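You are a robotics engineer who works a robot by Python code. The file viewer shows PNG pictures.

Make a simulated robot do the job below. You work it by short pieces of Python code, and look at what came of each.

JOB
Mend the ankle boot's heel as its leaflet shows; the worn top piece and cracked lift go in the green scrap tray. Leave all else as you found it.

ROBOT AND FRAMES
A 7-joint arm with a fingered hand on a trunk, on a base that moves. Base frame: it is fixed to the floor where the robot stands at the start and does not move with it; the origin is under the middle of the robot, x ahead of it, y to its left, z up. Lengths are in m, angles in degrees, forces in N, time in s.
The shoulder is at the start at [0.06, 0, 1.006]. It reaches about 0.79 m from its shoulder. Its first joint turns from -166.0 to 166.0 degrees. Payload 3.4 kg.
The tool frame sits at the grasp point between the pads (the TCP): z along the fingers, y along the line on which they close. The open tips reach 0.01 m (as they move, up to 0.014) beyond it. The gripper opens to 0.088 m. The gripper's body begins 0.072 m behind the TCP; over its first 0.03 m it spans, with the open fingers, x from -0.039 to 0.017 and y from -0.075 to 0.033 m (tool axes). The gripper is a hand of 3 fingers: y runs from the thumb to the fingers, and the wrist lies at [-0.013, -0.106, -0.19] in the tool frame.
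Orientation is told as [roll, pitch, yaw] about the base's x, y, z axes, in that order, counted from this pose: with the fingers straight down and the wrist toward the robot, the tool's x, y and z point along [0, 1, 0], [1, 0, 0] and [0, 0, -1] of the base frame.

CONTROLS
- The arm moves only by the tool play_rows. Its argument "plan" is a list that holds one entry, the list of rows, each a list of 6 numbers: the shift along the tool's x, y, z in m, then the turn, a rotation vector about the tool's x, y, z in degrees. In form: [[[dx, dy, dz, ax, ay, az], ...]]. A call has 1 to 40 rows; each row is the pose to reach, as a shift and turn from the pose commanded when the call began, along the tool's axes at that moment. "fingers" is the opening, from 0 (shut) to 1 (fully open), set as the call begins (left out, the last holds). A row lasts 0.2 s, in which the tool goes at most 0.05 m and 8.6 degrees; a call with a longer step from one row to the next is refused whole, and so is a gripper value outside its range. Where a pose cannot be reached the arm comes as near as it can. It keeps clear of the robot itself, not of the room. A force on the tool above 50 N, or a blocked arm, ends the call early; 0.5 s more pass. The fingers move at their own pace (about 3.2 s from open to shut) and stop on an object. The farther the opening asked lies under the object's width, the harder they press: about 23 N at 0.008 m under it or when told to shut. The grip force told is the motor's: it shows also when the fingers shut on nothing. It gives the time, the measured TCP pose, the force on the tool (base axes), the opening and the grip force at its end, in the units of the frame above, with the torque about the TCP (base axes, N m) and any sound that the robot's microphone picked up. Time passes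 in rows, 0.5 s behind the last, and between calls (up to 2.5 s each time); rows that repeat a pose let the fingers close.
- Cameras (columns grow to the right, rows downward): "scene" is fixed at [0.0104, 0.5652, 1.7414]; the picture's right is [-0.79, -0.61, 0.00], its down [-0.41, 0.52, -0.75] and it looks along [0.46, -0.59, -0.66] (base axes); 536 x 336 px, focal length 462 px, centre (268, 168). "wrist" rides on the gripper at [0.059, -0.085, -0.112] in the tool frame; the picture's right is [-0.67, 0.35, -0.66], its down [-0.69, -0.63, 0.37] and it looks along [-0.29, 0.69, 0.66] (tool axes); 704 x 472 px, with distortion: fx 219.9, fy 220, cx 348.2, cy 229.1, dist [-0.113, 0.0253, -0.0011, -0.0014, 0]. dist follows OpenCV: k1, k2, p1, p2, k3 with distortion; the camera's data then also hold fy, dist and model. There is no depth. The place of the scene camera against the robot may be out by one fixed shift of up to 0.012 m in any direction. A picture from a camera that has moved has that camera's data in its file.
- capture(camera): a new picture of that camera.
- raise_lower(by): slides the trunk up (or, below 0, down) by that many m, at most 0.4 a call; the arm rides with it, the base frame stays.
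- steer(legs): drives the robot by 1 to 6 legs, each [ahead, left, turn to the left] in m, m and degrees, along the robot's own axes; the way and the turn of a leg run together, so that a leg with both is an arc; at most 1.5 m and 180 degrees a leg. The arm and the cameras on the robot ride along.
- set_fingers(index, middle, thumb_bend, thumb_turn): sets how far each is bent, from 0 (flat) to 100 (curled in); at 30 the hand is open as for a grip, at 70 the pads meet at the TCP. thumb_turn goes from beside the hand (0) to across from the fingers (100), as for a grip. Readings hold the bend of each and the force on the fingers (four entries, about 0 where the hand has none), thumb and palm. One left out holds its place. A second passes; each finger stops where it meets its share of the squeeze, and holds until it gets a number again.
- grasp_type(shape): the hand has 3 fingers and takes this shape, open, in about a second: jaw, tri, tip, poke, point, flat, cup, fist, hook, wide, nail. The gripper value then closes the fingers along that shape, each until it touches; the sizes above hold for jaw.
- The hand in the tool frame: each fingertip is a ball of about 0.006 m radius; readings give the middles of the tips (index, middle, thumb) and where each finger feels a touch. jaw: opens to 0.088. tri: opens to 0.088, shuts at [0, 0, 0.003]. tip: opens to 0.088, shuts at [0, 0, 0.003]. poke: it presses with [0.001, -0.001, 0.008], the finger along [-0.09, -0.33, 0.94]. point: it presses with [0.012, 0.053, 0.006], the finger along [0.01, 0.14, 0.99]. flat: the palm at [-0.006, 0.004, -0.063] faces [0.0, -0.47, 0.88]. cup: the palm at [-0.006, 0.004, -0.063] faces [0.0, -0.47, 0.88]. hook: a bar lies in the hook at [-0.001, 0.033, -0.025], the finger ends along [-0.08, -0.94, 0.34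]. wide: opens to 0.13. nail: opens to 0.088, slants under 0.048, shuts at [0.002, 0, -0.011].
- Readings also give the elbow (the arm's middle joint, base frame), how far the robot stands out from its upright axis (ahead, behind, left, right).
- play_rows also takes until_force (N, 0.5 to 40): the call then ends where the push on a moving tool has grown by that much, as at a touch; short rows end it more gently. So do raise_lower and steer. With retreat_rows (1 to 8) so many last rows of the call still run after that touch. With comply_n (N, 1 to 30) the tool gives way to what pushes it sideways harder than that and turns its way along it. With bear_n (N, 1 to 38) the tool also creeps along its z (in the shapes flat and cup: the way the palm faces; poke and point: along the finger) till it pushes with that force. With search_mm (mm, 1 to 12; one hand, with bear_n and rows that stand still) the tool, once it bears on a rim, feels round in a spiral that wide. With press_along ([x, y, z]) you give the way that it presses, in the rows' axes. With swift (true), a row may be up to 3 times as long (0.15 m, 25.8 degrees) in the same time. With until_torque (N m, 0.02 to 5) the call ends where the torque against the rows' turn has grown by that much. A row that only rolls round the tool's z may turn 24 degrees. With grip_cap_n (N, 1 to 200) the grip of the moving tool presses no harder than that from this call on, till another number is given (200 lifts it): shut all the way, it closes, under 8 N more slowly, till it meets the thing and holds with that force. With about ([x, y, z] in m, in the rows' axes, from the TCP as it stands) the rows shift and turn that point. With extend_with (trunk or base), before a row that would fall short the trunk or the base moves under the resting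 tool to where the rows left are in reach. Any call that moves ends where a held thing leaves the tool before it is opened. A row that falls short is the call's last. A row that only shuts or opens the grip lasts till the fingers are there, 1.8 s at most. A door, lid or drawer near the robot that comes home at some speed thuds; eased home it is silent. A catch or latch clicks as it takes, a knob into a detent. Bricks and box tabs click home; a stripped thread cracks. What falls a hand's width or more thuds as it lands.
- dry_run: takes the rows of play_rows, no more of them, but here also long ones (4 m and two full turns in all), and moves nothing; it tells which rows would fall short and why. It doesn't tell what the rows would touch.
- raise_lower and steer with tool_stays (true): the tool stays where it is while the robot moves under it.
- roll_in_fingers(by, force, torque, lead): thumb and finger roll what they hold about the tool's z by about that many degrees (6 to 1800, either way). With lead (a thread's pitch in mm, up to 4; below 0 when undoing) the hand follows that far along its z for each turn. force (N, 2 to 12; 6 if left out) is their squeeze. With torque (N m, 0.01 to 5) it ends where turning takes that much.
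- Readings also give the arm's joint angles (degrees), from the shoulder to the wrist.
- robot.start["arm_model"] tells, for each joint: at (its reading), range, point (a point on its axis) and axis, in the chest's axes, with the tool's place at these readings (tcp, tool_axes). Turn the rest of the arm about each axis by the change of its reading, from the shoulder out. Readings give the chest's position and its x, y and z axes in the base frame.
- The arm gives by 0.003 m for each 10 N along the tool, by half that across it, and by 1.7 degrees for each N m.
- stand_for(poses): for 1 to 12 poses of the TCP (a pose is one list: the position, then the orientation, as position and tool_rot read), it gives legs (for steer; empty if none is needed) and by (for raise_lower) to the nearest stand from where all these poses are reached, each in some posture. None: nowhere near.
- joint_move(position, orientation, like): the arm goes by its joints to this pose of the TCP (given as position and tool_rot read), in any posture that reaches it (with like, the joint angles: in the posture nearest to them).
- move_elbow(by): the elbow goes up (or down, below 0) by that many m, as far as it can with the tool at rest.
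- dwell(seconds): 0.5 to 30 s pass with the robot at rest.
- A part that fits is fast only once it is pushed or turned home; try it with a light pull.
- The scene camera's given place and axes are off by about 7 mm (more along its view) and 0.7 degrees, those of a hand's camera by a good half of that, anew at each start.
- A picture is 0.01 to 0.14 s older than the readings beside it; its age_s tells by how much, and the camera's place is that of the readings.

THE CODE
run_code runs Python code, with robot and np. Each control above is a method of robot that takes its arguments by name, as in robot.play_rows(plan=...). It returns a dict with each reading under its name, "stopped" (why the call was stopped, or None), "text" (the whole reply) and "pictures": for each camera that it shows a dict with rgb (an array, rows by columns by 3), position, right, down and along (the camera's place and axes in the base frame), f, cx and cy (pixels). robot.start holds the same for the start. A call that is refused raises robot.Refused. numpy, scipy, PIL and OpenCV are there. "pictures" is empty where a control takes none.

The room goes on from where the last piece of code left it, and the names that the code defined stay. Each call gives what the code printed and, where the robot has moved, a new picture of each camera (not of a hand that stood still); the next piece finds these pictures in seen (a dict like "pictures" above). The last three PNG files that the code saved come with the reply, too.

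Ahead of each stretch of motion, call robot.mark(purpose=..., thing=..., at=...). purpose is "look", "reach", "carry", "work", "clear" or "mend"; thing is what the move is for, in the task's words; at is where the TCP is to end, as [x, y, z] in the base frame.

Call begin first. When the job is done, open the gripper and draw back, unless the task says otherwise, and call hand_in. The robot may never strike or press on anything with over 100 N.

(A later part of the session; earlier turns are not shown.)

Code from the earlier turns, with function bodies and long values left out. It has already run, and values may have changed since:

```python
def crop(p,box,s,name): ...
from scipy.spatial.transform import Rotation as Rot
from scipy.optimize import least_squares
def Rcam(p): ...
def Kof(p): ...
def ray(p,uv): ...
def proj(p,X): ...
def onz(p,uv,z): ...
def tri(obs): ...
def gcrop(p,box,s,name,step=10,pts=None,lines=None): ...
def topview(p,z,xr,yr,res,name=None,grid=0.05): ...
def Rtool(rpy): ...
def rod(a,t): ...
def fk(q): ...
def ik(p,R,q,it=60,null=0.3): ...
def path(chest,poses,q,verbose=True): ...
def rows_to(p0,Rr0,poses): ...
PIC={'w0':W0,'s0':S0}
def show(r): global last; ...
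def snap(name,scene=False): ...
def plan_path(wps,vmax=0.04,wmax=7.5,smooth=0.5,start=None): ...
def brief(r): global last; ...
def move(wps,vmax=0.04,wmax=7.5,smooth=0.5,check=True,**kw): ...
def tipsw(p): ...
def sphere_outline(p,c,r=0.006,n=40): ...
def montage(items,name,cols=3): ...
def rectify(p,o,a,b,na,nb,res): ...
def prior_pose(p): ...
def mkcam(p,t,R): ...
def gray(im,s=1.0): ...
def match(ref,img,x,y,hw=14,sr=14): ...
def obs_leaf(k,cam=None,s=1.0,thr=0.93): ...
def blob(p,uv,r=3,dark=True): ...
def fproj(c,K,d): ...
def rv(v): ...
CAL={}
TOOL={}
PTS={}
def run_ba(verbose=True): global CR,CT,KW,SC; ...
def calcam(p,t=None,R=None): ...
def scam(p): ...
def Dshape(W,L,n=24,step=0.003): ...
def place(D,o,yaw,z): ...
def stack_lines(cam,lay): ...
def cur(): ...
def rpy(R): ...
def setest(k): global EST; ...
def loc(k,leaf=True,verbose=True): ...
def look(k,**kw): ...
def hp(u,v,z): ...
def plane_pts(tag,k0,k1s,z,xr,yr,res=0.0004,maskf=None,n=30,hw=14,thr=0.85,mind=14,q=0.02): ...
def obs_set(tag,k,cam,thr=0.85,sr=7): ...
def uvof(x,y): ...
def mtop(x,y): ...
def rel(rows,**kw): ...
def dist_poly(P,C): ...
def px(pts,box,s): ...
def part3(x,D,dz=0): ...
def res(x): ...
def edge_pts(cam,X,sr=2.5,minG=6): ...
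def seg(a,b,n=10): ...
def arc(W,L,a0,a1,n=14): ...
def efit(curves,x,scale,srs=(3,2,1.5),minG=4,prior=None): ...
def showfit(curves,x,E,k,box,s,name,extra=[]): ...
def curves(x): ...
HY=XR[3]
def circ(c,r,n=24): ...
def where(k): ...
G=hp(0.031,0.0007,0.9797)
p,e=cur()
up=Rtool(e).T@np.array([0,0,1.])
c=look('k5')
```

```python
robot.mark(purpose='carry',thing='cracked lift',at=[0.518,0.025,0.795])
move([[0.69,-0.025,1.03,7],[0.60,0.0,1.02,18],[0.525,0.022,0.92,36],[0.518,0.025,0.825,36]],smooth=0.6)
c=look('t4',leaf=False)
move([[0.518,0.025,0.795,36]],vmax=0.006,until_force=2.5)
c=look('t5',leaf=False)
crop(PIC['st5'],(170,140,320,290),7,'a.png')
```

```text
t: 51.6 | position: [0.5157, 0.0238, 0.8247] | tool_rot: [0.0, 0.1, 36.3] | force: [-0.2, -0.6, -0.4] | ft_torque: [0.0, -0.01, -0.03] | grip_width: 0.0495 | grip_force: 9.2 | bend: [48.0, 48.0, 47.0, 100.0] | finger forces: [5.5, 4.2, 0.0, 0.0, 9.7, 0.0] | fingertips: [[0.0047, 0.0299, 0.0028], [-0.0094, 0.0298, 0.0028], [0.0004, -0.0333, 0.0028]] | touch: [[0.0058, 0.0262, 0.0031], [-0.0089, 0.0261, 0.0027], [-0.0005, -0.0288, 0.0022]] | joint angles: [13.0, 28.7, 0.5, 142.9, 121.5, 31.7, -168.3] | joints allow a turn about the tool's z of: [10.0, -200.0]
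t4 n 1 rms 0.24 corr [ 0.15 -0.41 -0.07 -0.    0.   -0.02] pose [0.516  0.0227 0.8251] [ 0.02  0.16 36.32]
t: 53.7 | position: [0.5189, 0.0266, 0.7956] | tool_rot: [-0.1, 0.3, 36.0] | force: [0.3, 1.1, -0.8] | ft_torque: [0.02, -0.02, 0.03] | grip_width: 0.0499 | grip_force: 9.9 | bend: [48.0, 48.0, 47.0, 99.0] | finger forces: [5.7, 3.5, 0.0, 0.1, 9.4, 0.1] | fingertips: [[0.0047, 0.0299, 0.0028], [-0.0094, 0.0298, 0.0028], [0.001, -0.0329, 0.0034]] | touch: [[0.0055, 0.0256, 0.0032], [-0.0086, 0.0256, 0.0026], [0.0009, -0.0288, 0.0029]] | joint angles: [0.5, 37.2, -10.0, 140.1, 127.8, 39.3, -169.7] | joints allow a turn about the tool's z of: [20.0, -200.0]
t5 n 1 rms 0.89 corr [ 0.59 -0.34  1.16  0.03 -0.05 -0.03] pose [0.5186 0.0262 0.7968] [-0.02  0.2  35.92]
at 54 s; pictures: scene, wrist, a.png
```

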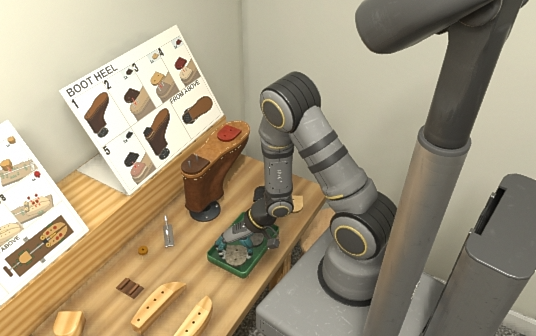

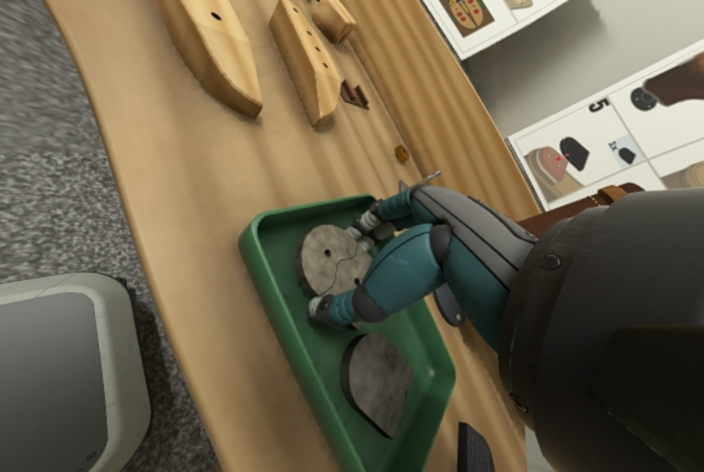

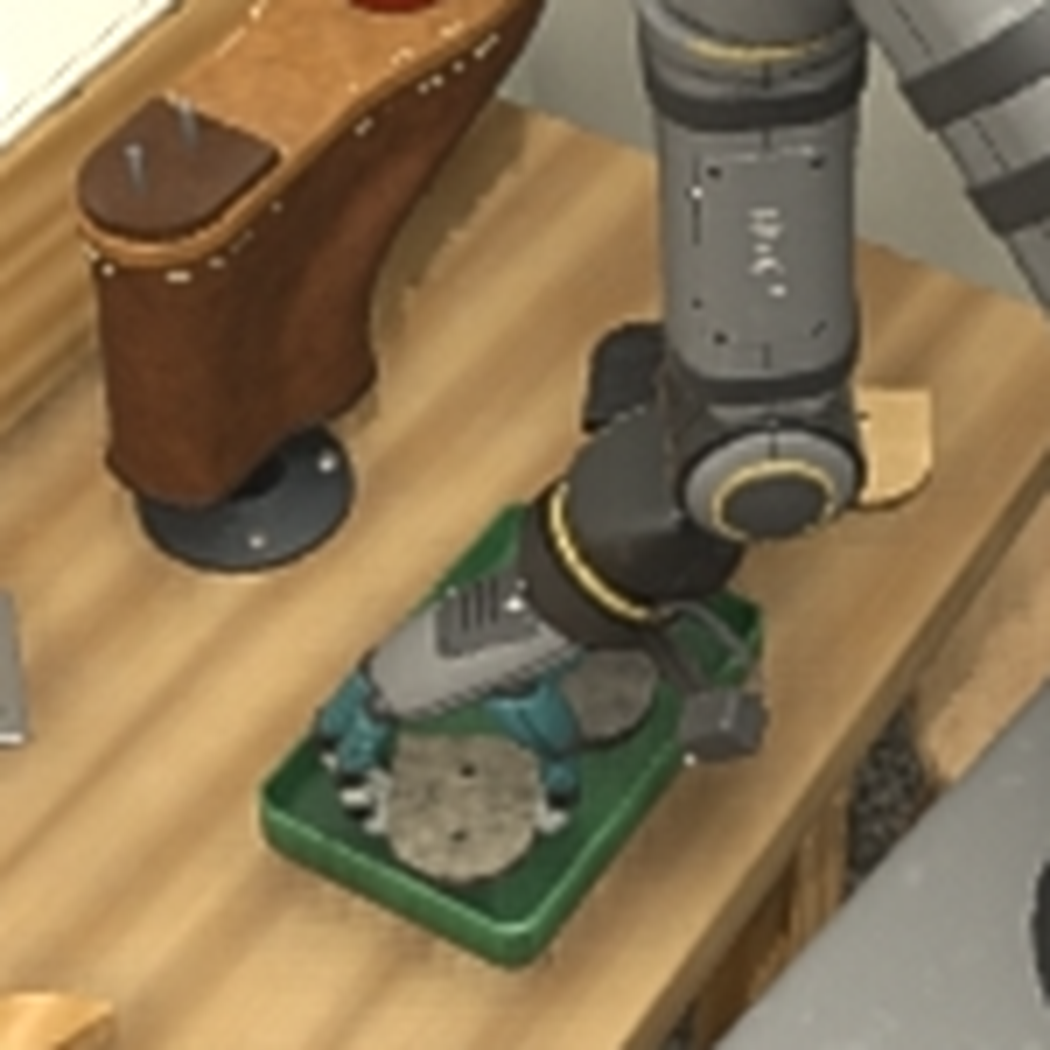

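```python
robot.mark(purpose='clear',thing='cracked lift',at=[0.518,0.025,0.845])
rel([[0,0,0.001]]*2,fingers=0.70)
snap('t6',True)
M=(PTS['tb']+PTS['tf'])/2;d=PTS['tb']-PTS['tf'];TY=np.degrees(np.arctan2(-d[0],d[1]));print(M,TY)
robot.mark(purpose='reach',thing='new tan lift',at=[M[0],M[1],0.79])
move([[0.518,0.024,0.845,36],[0.517,-0.16,0.845,TY],[M[0],M[1],0.818,TY]],vmax=0.035,smooth=0.35)
c=look('n1',leaf=False)
gcrop(c,(240,210,400,370),6.5,'a.png',pts=proj(c,[PTS['tb'],PTS['tf']]))
```

```text
t: 55.1 | position: [0.5191, 0.0265, 0.7952] | tool_rot: [-0.1, 0.3, 36.0] | force: [0.6, -0.1, -0.7] | ft_torque: [0.02, -0.03, 0.01] | grip_width: 0.062 | grip_force: 0.0 | bend: [43.0, 42.0, 42.0, 99.0] | finger forces: [0.0, 0.0, 0.0, 0.1, 0.0, 0.0] | fingertips: [[0.0043, 0.0365, 0.0029], [-0.0082, 0.0373, 0.0025], [0.0008, -0.0383, 0.0035]] | joint angles: [-1.4, 37.7, -11.7, 140.0, 127.7, 40.2, -168.8] | joints allow a turn about the tool's z of: [20.0, -200.0]
[ 0.5149 -0.2241  0.7873] 36.39011404956325
t: 57.9 | position: [0.5139, -0.2224, 0.8158] | tool_rot: [0.0, -0.4, 36.5] | force: [-0.7, -0.7, -0.4] | ft_torque: [0.0, -0.01, -0.01] | grip_width: 0.0622 | grip_force: 0.0 | bend: [42.0, 42.0, 42.0, 99.0] | finger forces: [0.1, 0.1, 0.1, 0.0, 0.0, 0.0] | fingertips: [[0.0043, 0.0365, 0.0029], [-0.0082, 0.0373, 0.0025], [0.0008, -0.0383, 0.0035]] | joint angles: [28.7, 48.5, -27.0, 109.8, 78.6, 58.8, -147.9] | joints allow a turn about the tool's z of: [360.0, -140.0]
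n1 n 0 rms 0.00 corr [0. 0. 0. 0. 0. 0.] pose [ 0.5139 -0.2227  0.8158] [ 0.03 -0.44 36.54]
at 58 s; pictures: scene, wrist, a.png
```

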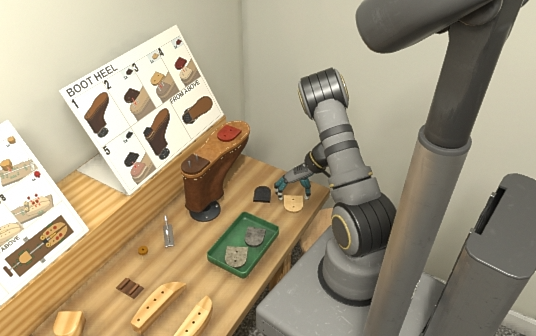

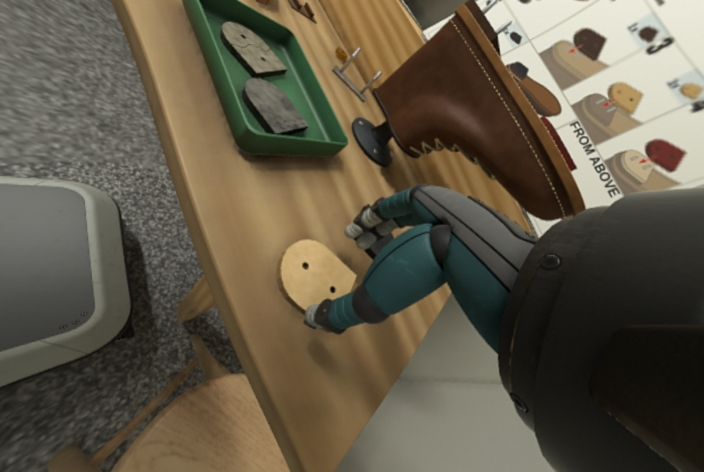

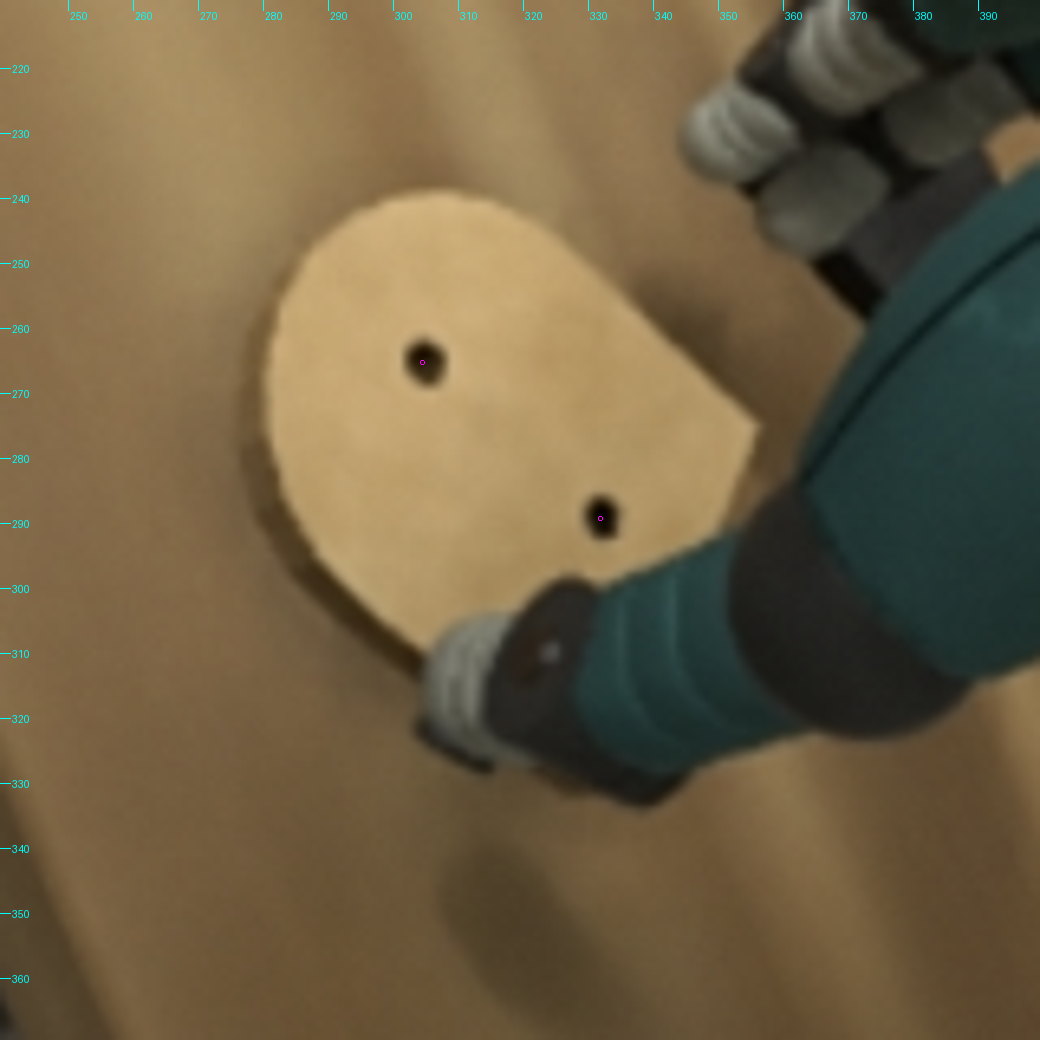

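```python
Rt=Rtool([0,0,TY]);G=M+Rt@np.array([0.0,0.001,0])
move([[G[0],G[1],0.802,0,-0.3,TY],[G[0],G[1],0.785,0,-0.3,TY]],vmax=0.005,fingers=0.76,until_force=3)
c=look('n2',leaf=False)
def holes_tool(k,guess=((326,253),(356,281)),z=None,r=5.5):
    p=PIC[k];U=np.array([blob(p,g,r) for g in guess])
    ct=calcam(p,np.zeros(3),np.eye(3))
    if z is None:
        a=onz(ct,U,0.0);d=np.linalg.norm(a[0]-a[1]);z=CT[2]+(0-CT[2])*0.030/d
    H=onz(ct,U,z);d=H[0]-H[1]
    print(k,'px',U.ravel().round(2),'holes mid (tool)',H.mean(0),'dist %.4f'%np.linalg.norm(d),'ang %.2f'%np.degrees(np.arctan2(d[1],d[0])))
    return H
holes_tool('r5');holes_tool('k5');holes_tool('n2',proj(c,[PTS['tb'],PTS['tf']]))
print((M-TOOL['n2'][0])@TOOL['n2'][1])
gcrop(c,(260,200,400,345),7.5,'b.png',pts=proj(c,[PTS['tb'],PTS['tf']]))
```

```text
t: 60.3 | position: [0.5168, -0.2247, 0.7907] | tool_rot: [0.0, -0.4, 36.1] | force: [0.3, 0.3, 1.7] | ft_torque: [0.03, -0.05, -0.01] | grip_width: 0.0672 | grip_force: 0.1 | bend: [40.0, 40.0, 39.0, 99.0] | finger forces: [0.1, 1.4, 0.0, 0.0, 0.1, 0.0] | fingertips: [[0.0051, 0.0386, 0.0027], [-0.0093, 0.0397, 0.0034], [0.0001, -0.0409, 0.003]] | touch: [-, [-0.0076, 0.0401, 0.0106], -] | joint angles: [30.2, 53.1, -24.8, 107.1, 81.2, 57.4, -150.0] | joints allow a turn about the tool's z of: [360.0, -140.0] | stopped in row 8: the force on the tool changed by as much as was asked; the commanded pose now lies on the row's line, as far along as the tool got
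n2 n 0 rms 0.00 corr [0. 0. 0. 0. 0. 0.] pose [ 0.5173 -0.2249  0.7906] [ 0.05 -0.42 36.16]
r5 px [325.12 252.89 355.36 280.72] holes mid (tool) [ 0.0007 -0.0017 -0.0019] dist 0.0300 ang -0.30
k5 px [327.06 252.39 357.23 282.14] holes mid (tool) [ 0.0009 -0.0035 -0.0052] dist 0.0300 ang 1.95
n2 px [320.63 253.38 350.65 280.9 ] holes mid (tool) [ 0.0018 -0.0017  0.0019] dist 0.0300 ang -0.12
[ 0.002  -0.0015  0.0033]
at 60 s; pictures: scene, wrist, b.png
```

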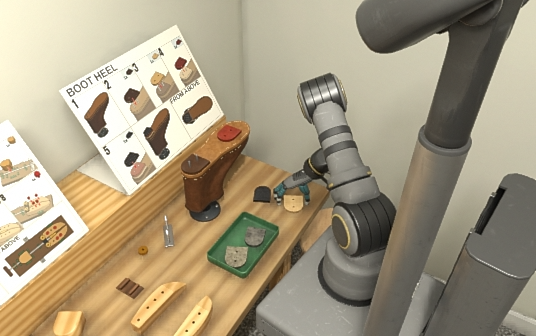

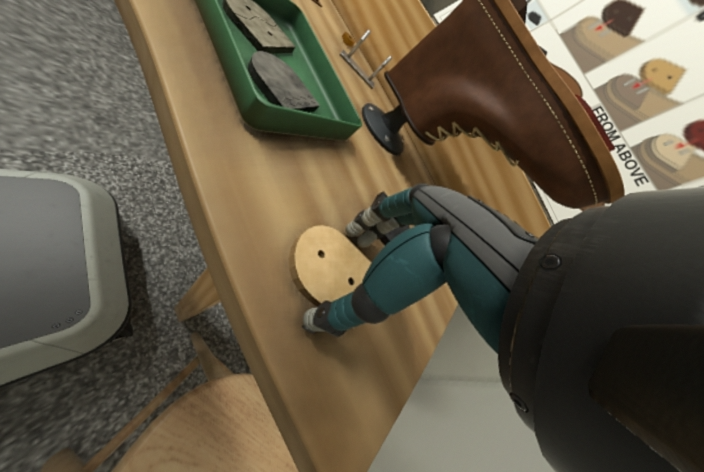

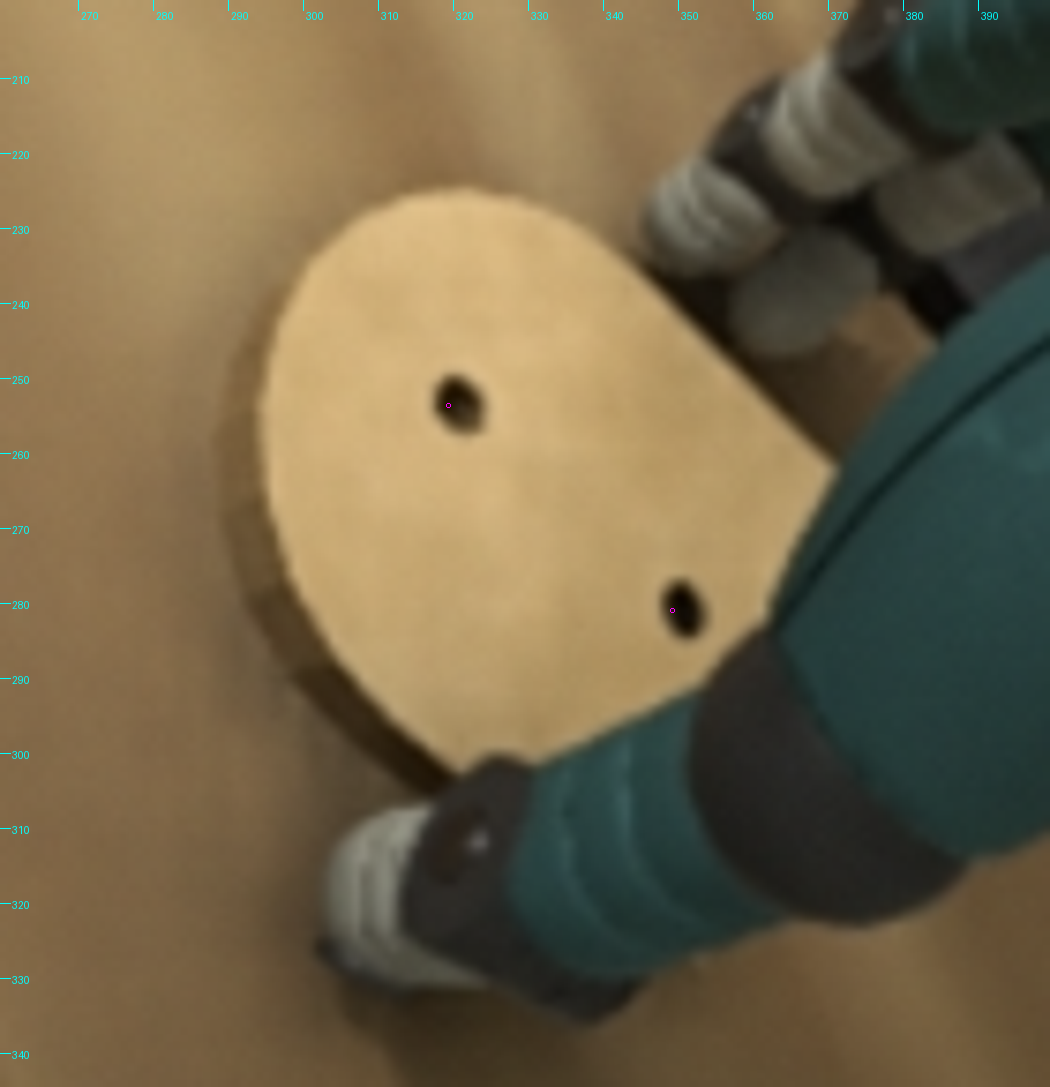

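```python
rel([[0.0005,0,0]]*7,fingers=0.35,grip_cap_n=7,bear_n=4)
c=look('n3',leaf=False)
holes_tool('n3',((321,253),(351,281)))
gcrop(c,(260,200,400,345),7.5,'b.png',pts=proj(c,[PTS['tb'],PTS['tf']]))
```

```text
t: 62.8 | position: [0.5163, -0.2252, 0.7904] | tool_rot: [0.0, -0.3, 36.2] | force: [0.8, 0.0, 3.5] | mean force: [0.11, 0.35, 4.06] | ft_torque: [-0.01, -0.04, -0.01] | grip_width: 0.0517 | grip_force: 7.3 | bend: [48.0, 47.0, 45.0, 100.0] | finger forces: [4.5, 3.4, 0.1, 0.1, 7.6, 0.1] | fingertips: [[0.0051, 0.0302, 0.0028], [-0.0091, 0.0308, 0.0028], [-0.0006, -0.033, 0.0033]] | touch: [[0.0052, 0.0256, 0.0029], [-0.0081, 0.0289, 0.0074], [0.001, -0.0308, 0.0029]] | joint angles: [30.2, 53.0, -24.9, 107.2, 81.2, 57.3, -150.0] | joints allow a turn about the tool's z of: [360.0, -140.0]
n3 n 0 rms 0.00 corr [0. 0. 0. 0. 0. 0.] pose [ 0.5167 -0.2251  0.7902] [-0.01 -0.25 36.16]
n3 px [321.55 252.59 351.38 279.75] holes mid (tool) [ 0.0014 -0.0003  0.0022] dist 0.0300 ang -0.47
at 63 s; pictures: scene, wrist, b.png
```

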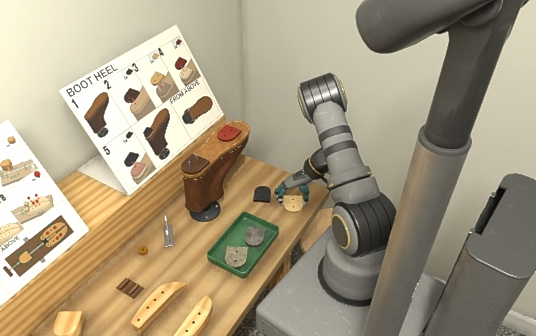

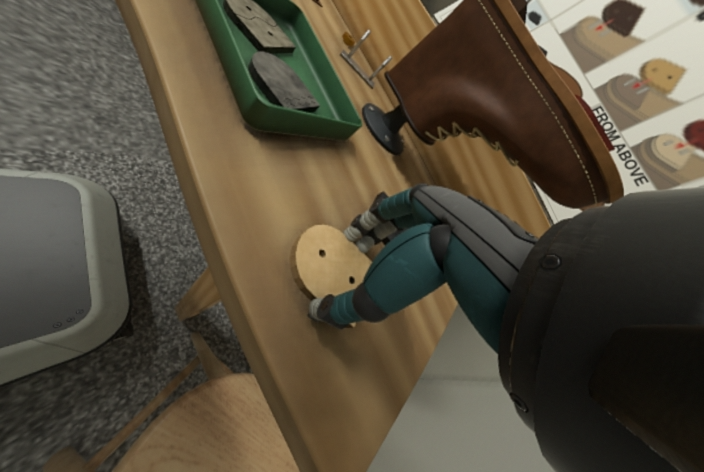

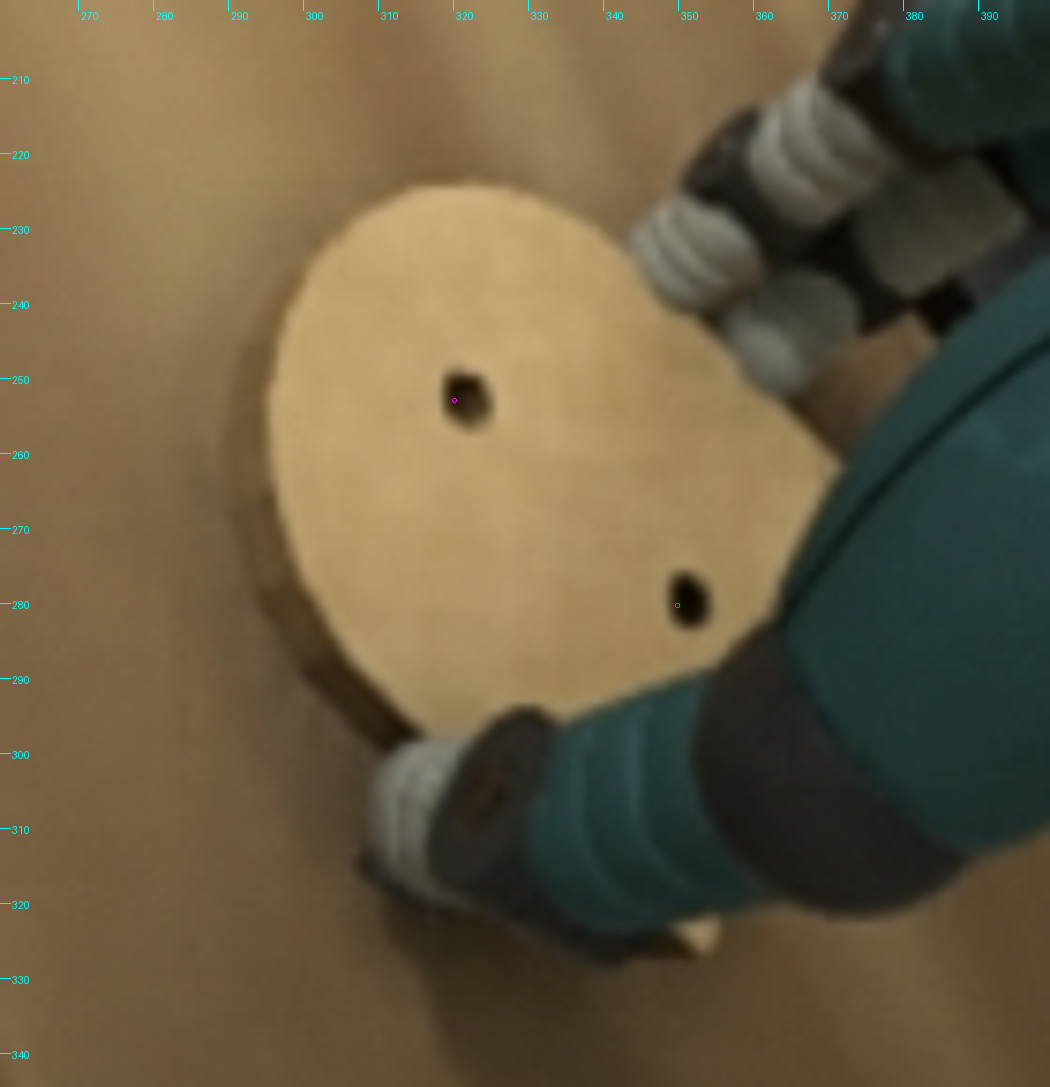

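```python
robot.mark(purpose='carry',thing='new tan lift',at=list(hp(0.031,0,0.982)))
rel([[0,0,-d] for d in (0.003,0.008,0.014,0.018)])
c=look('n4',leaf=False)
holes_tool('n4',((321,253),(351,281)))
gcrop(c,(260,200,400,345),7.5,'b.png')
Q,rows=plan_path([[0.52,-0.22,0.86,35],[0.57,-0.12,1.0,20],[0.64,-0.05,1.03,10],[*hp(0.031,0,1.025),HY]],vmax=0.03,smooth=0.7)
print(robot.dry_run(plan=[rows])['text'])
```

```text
t: 64.3 | position: [0.516, -0.2246, 0.8073] | tool_rot: [0.1, -0.2, 36.2] | force: [0.5, 0.4, -0.4] | ft_torque: [-0.02, 0.03, -0.01] | grip_width: 0.0514 | grip_force: 7.1 | bend: [48.0, 48.0, 46.0, 100.0] | finger forces: [3.9, 1.9, 0.0, 0.1, 5.8, 0.0] | fingertips: [[0.0051, 0.0302, 0.0028], [-0.0091, 0.0308, 0.0028], [-0.0006, -0.033, 0.0033]] | touch: [[0.0057, 0.0262, 0.0032], [-0.0086, 0.0258, 0.0024], [-0.0002, -0.0298, 0.0031]] | joint angles: [29.5, 49.8, -25.9, 108.8, 79.1, 57.9, -148.2] | joints allow a turn about the tool's z of: [360.0, -140.0]
n4 n 0 rms 0.00 corr [0. 0. 0. 0. 0. 0.] pose [ 0.5154 -0.2246  0.8075] [ 0.08 -0.23 36.19]
n4 px [321.57 252.51 351.31 279.93] holes mid (tool) [ 0.0014 -0.0004  0.0021] dist 0.0300 ang -0.06
every row is in reach
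fingertips at the last pose, as now bent (base frame): [[0.728, -0.018, 1.02], [0.731, -0.032, 1.02], [0.666, -0.031, 1.02]]
at 64 s; pictures: scene, wrist, b.png
```

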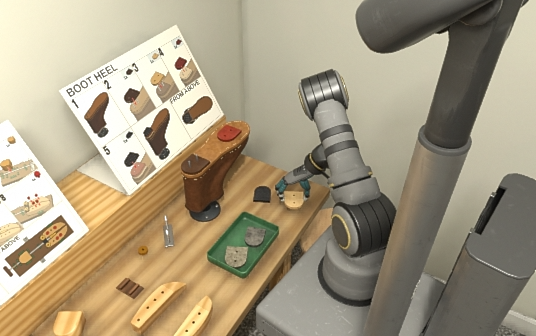

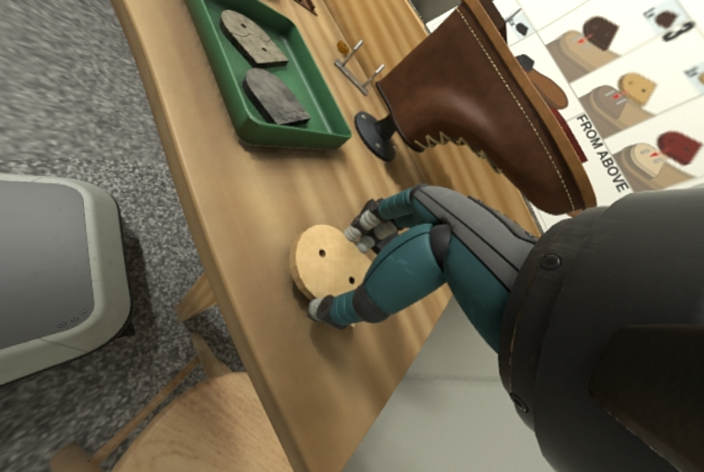

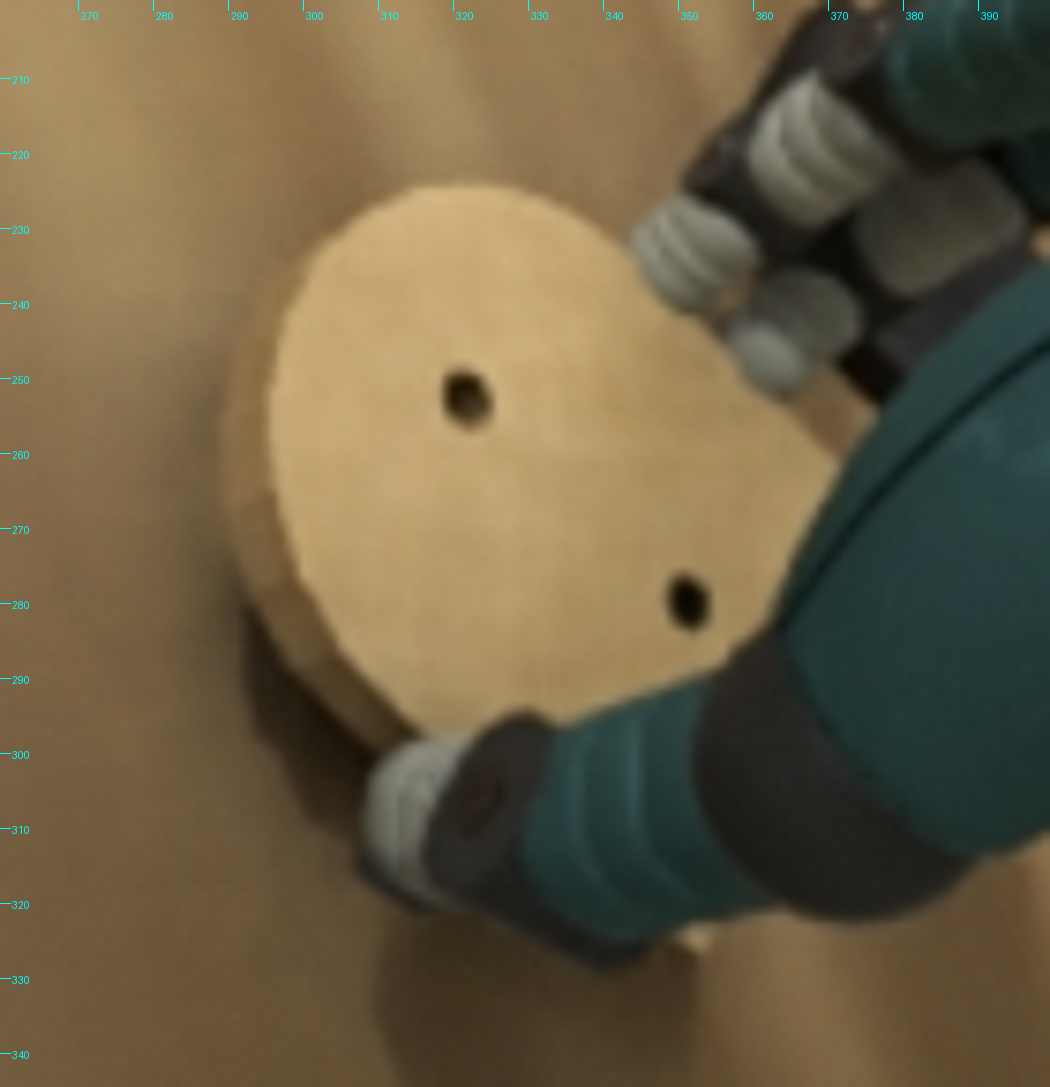

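```python
move([[0.52,-0.22,0.86,35],[0.57,-0.12,1.0,20],[0.64,-0.05,1.035,10],[*hp(0.0296,0.0005,1.032),HY],[*hp(0.0296,0.0005,1.014),HY]],vmax=0.03,smooth=0.4)
c=look('n5');where('n5')
holes_tool('n5',((321,253),(351,281)))
gcrop(c,(250,200,400,350),7,'b.png')
```

```text
t: 68.0 | position: [0.7022, -0.0285, 1.0131] | tool_rot: [0.1, 0.0, 7.9] | force: [-0.8, -0.4, -0.4] | ft_torque: [0.01, 0.01, -0.02] | grip_width: 0.0521 | grip_force: 6.4 | bend: [48.0, 47.0, 46.0, 99.0] | finger forces: [4.2, 2.1, 0.1, 0.0, 6.3, 0.1] | fingertips: [[0.0046, 0.0294, 0.0023], [-0.0091, 0.0308, 0.0028], [-0.0006, -0.033, 0.0033]] | touch: [[0.0037, 0.0265, 0.0024], [-0.0092, 0.0274, 0.0029], [0.0002, -0.0282, 0.0031]] | joint angles: [-14.1, 19.7, -26.0, 104.8, 42.5, 26.9, -48.8] | joints allow a turn about the tool's z of: [140.0, -110.0]
n5 n 31 rms 0.81 corr [-0.37 -0.25  0.2   0.   -0.04 -0.03] pose [ 0.7016 -0.0284  1.0137] [ 0.13 -0.04  7.89]
tcp u,v [0.0296 0.0037] z 1.0137 yaw-HY 0.1
n5 px [321.5  252.18 351.48 279.92] holes mid (tool) [ 0.002  -0.0011  0.001 ] dist 0.0300 ang 0.04
at 68 s; pictures: scene, wrist, b.png
```

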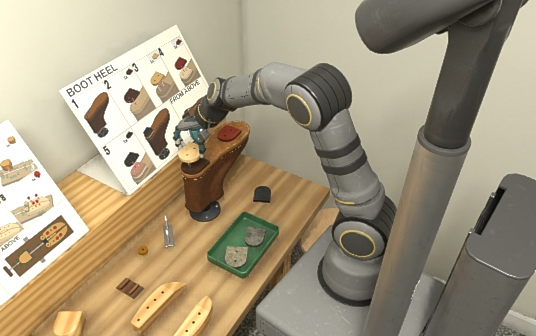

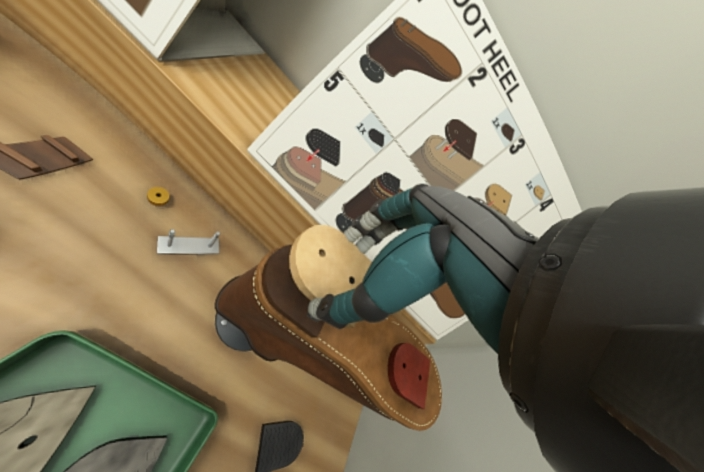

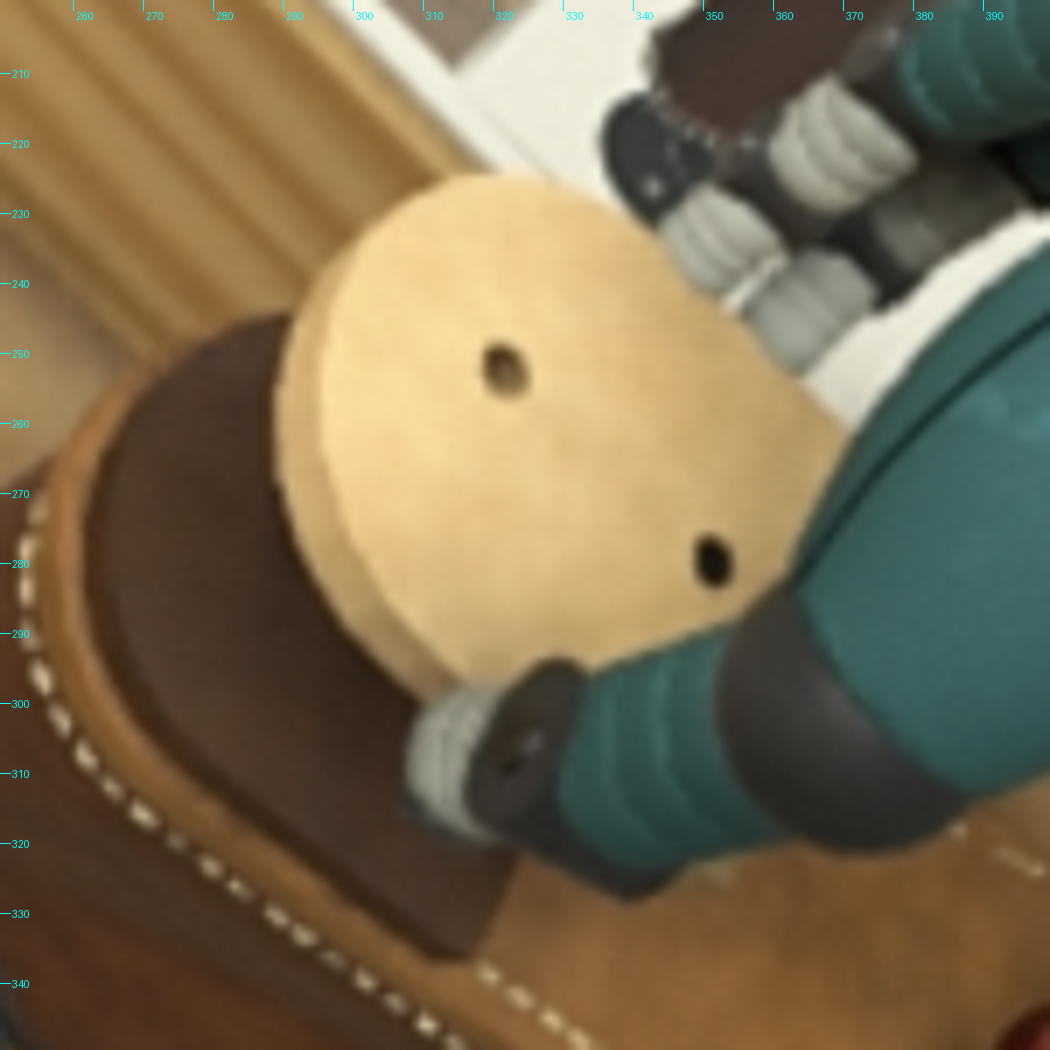

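```python
def hole_c(k,g,z,r=0.0027):
    ct=calcam(PIC[k],np.zeros(3),np.eye(3));c0=onz(ct,g,z)
    for it in range(3):
        E=edge_pts(ct,circ(c0,r,25)[:-1],2,3);X=onz(ct,E,z)[:,:2]
        s=least_squares(lambda x:(np.linalg.norm(X-x[:2],axis=1)-x[2])*1e3,[c0[0],c0[1],r],loss='soft_l1',f_scale=0.2,x_scale=1e-3);c0=np.r_[s.x[:2],z];r=s.x[2]
    return c0,r
def holes_heel(k,guess,z,kpose=None):
    Hs=[hole_c(k,g,z) for g in guess];H=np.array([h[0] for h in Hs]);t,R=TOOL[kpose or k];Wd=H@R.T+t
    uv=np.array([uvof(w[0],w[1]) for w in Wd]);print(k,'tool',(H[:,:2]*1e3).round(2).tolist(),'r',[round(h[1]*1e3,2) for h in Hs],'heel uv',(uv*1e3).round(2).tolist());return uv
a=holes_heel('r5',((325,253),(355.4,280.7)),0.0001,'r4')
b=holes_heel('k5',((327,253),(357,281.5)),-0.0009,'k4')
uv=holes_heel('n5',((321.5,252.5),(351.4,280)),0.0024)
PIN=np.array([[0.046,0.0002],[0.016,0.0001]])
err=(PIN-uv).mean(0);print(err)
```

```text
r5 tool [[14.68, -0.25], [-15.58, -0.09]] r [np.float64(2.64), np.float64(2.59)] heel uv [[45.78, 0.31], [15.52, 0.31]]
k5 tool [[14.06, 0.44], [-16.0, -0.4]] r [np.float64(2.63), np.float64(2.5)] heel uv [[45.41, 0.91], [15.35, -0.09]]
n5 tool [[16.21, -0.2], [-13.78, -0.07]] r [np.float64(2.57), np.float64(2.53)] heel uv [[45.78, 3.44], [15.79, 3.63]]
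[ 0.0002 -0.0034]
at 68 s; pictures: none, as the robot has not moved
```

```python
PIN=np.array([[0.0457,0.0003],[0.0156,0.0002]])
rel([[0,-0.002,0.002],[-0.0001,-0.0032,0.006],[-0.0001,-0.0032,0.009]])
c=look('n6');where('n6')
uv=holes_heel('n6',((321.5,252.5),(351.4,280)),0.0024);print((PIN-uv)*1e3)
```

```text
t: 69.1 | position: [0.6969, -0.0273, 1.0028] | tool_rot: [0.1, 0.0, 7.9] | force: [-0.2, -0.7, -1.0] | ft_torque: [0.0, -0.01, -0.02] | grip_width: 0.0516 | grip_force: 7.5 | bend: [48.0, 47.0, 46.0, 100.0] | finger forces: [4.3, 2.0, 0.0, 0.0, 6.3, 0.1] | fingertips: [[0.0045, 0.0302, 0.0037], [-0.0091, 0.0308, 0.0028], [-0.0003, -0.0325, 0.0033]] | touch: [[0.0041, 0.0261, 0.0034], [-0.0096, 0.0265, 0.0031], [-0.0011, -0.0291, 0.0029]] | joint angles: [-13.1, 19.7, -24.6, 106.6, 44.5, 25.2, -51.2] | joints allow a turn about the tool's z of: [140.0, -110.0]
n6 n 31 rms 0.67 corr [ 0.13 -0.6   0.25 -0.02 -0.02 -0.03] pose [ 0.6975 -0.0279  1.0038] [ 0.1  -0.05  7.89]
tcp u,v [ 0.0306 -0.0004] z 1.0038 yaw-HY 0.1
n6 tool [[15.84, -0.71], [-14.38, 0.27]] r [np.float64(2.66), np.float64(2.51)] heel uv [[46.47, -1.12], [16.26, -0.09]]
[[-0.7726  1.421 ]
 [-0.6606  0.2927]]
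at 69 s; pictures: scene, wrist
```

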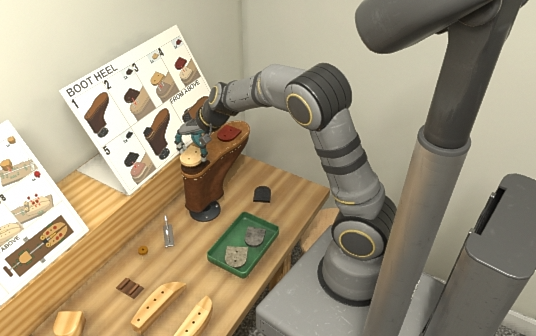

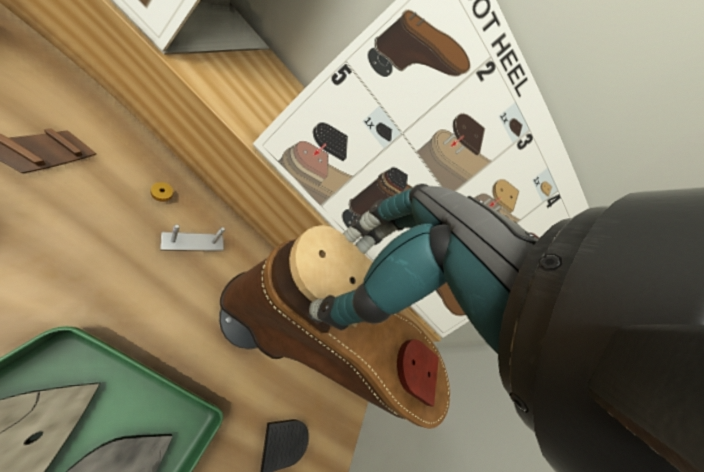

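```python
gcrop(PIC['n5'],(270,215,380,335),8,'a.png');gcrop(PIC['n6'],(270,215,380,335),8,'b.png')
def fit_held(k,x0,W,L,T=0.008,holes=True,prior=(0.003,0.003,0.002,3,3,5),near_top=True):
    CAL['_t']=calcam(PIC[k],np.zeros(3),np.eye(3))
    def cv(x):
        R=Rot.from_euler('xyz',x[3:6],degrees=True).as_matrix();P=lambda D,dz=0:np.array(x[:3])+np.c_[D-[0.0307,0],np.full(len(D),dz)]@R.T
        out=[P(seg([0.014,W/2],[0.019,W/2],3)),P(arc(W,L,25,75,10)),P(arc(W,L,-80,0),T)]
        if near_top: out+=[P(arc(W,L,-80,0))]
        if holes: out+=[P(circ([u,0,0],0.0026,17)[:,:2]) for u in (0.0157,0.0457)]
        return [('_t',o) for o in out]
    return efit(cv,x0,[.001]*3+[1]*3,prior=np.array(prior))[0]
for k in ['n2','n4','n5','n6']: fit_held(k,[0.0012,-0.0002,0.0024,0,0,0],0.0537,0.0637)
```

```text
fit [0.00159, -0.00151, 0.00206, -1.14029, 0.29341, -0.44736] rms 0.18 n [3, 10, 14, 14, 17, 17] sd [0.0001 0.0002 0.0003 0.3381 0.3493 0.3749]
fit [0.00187, -0.00147, 0.00091, -0.59451, 1.17089, -1.0208] rms 0.24 n [3, 10, 12, 14, 17, 17] sd [0.0001 0.0002 0.0003 0.3808 0.3629 0.4117]
fit [0.00188, -0.00118, 0.00117, -0.10491, 0.23523, -0.57958] rms 0.31 n [3, 8, 14, 14, 17, 17] sd [0.0001 0.0003 0.0003 0.4092 0.3899 0.4191]
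fit [0.00144, -0.00138, 0.00105, -0.01719, -0.42308, -1.5366] rms 0.25 n [3, 9, 14, 13, 17, 17] sd [0.0001 0.0002 0.0003 0.386  0.3328 0.3705]
at 69 s; pictures: a.png, b.png
```

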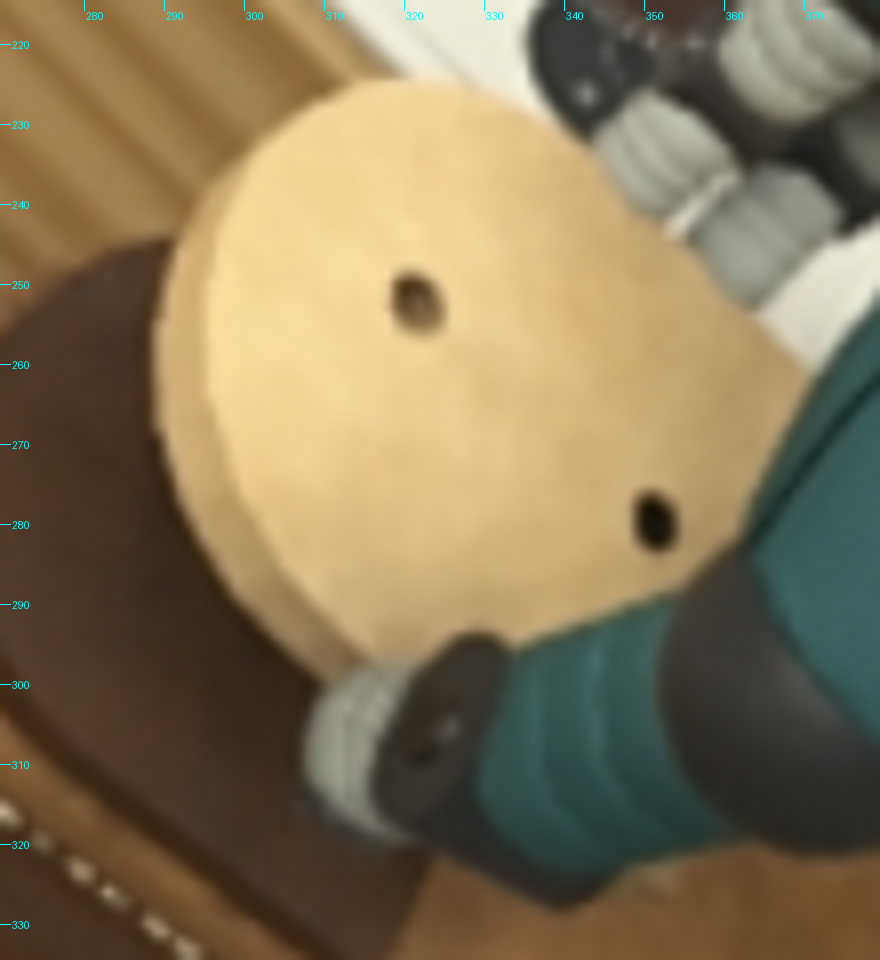

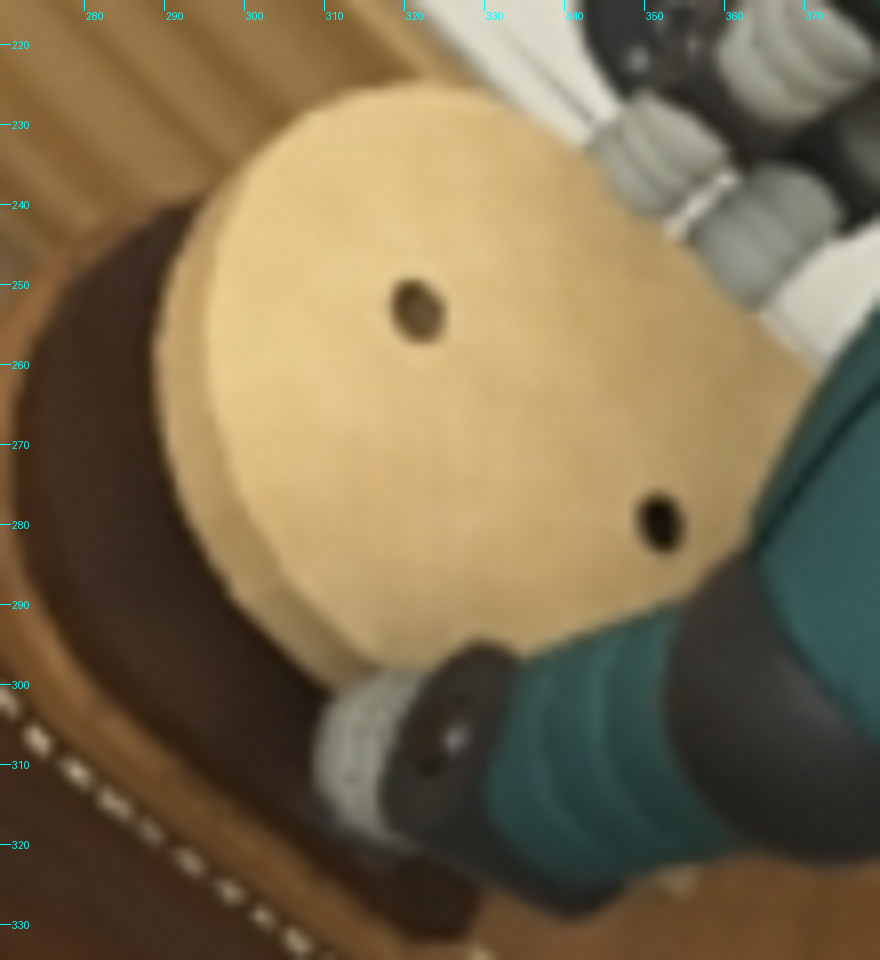

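```python
dx,dy,az=-0.0006,0.0010,1.0
rel([[dx,dy,z,0,0,az] for z in (0.0,0.001,0.002,0.003,0.0045,0.006,0.008,0.010)],until_force=3)
c=look('n7');where('n7')
gcrop(c,(270,215,380,335),8,'a.png')
```

```text
t: 71.2 | position: [0.6993, -0.0282, 0.9932] | tool_rot: [0.1, 0.0, 6.8] | force: [-0.9, -0.8, -0.3] | ft_torque: [0.01, -0.03, -0.02] | grip_width: 0.0525 | grip_force: 7.4 | bend: [48.0, 47.0, 45.0, 99.0] | finger forces: [4.2, 1.6, 0.0, 0.1, 6.3, 0.1] | fingertips: [[0.0045, 0.0302, 0.0037], [-0.0091, 0.0308, 0.0028], [0.0003, -0.0327, 0.003]] | touch: [[0.0043, 0.0266, 0.0036], [-0.0095, 0.0258, 0.0034], [-0.0005, -0.029, 0.0039]] | joint angles: [-12.5, 20.8, -23.7, 107.0, 45.8, 23.5, -51.7] | joints allow a turn about the tool's z of: [140.0, -110.0]
n7 n 32 rms 0.26 corr [-0.57 -0.31  0.11 -0.03 -0.02  0.03] pose [ 0.6986 -0.0283  0.9943] [ 0.09 -0.08  6.85]
tcp u,v [0.03   0.0007] z 0.9943 yaw-HY -0.94
at 71 s; pictures: scene, wrist, a.png
```

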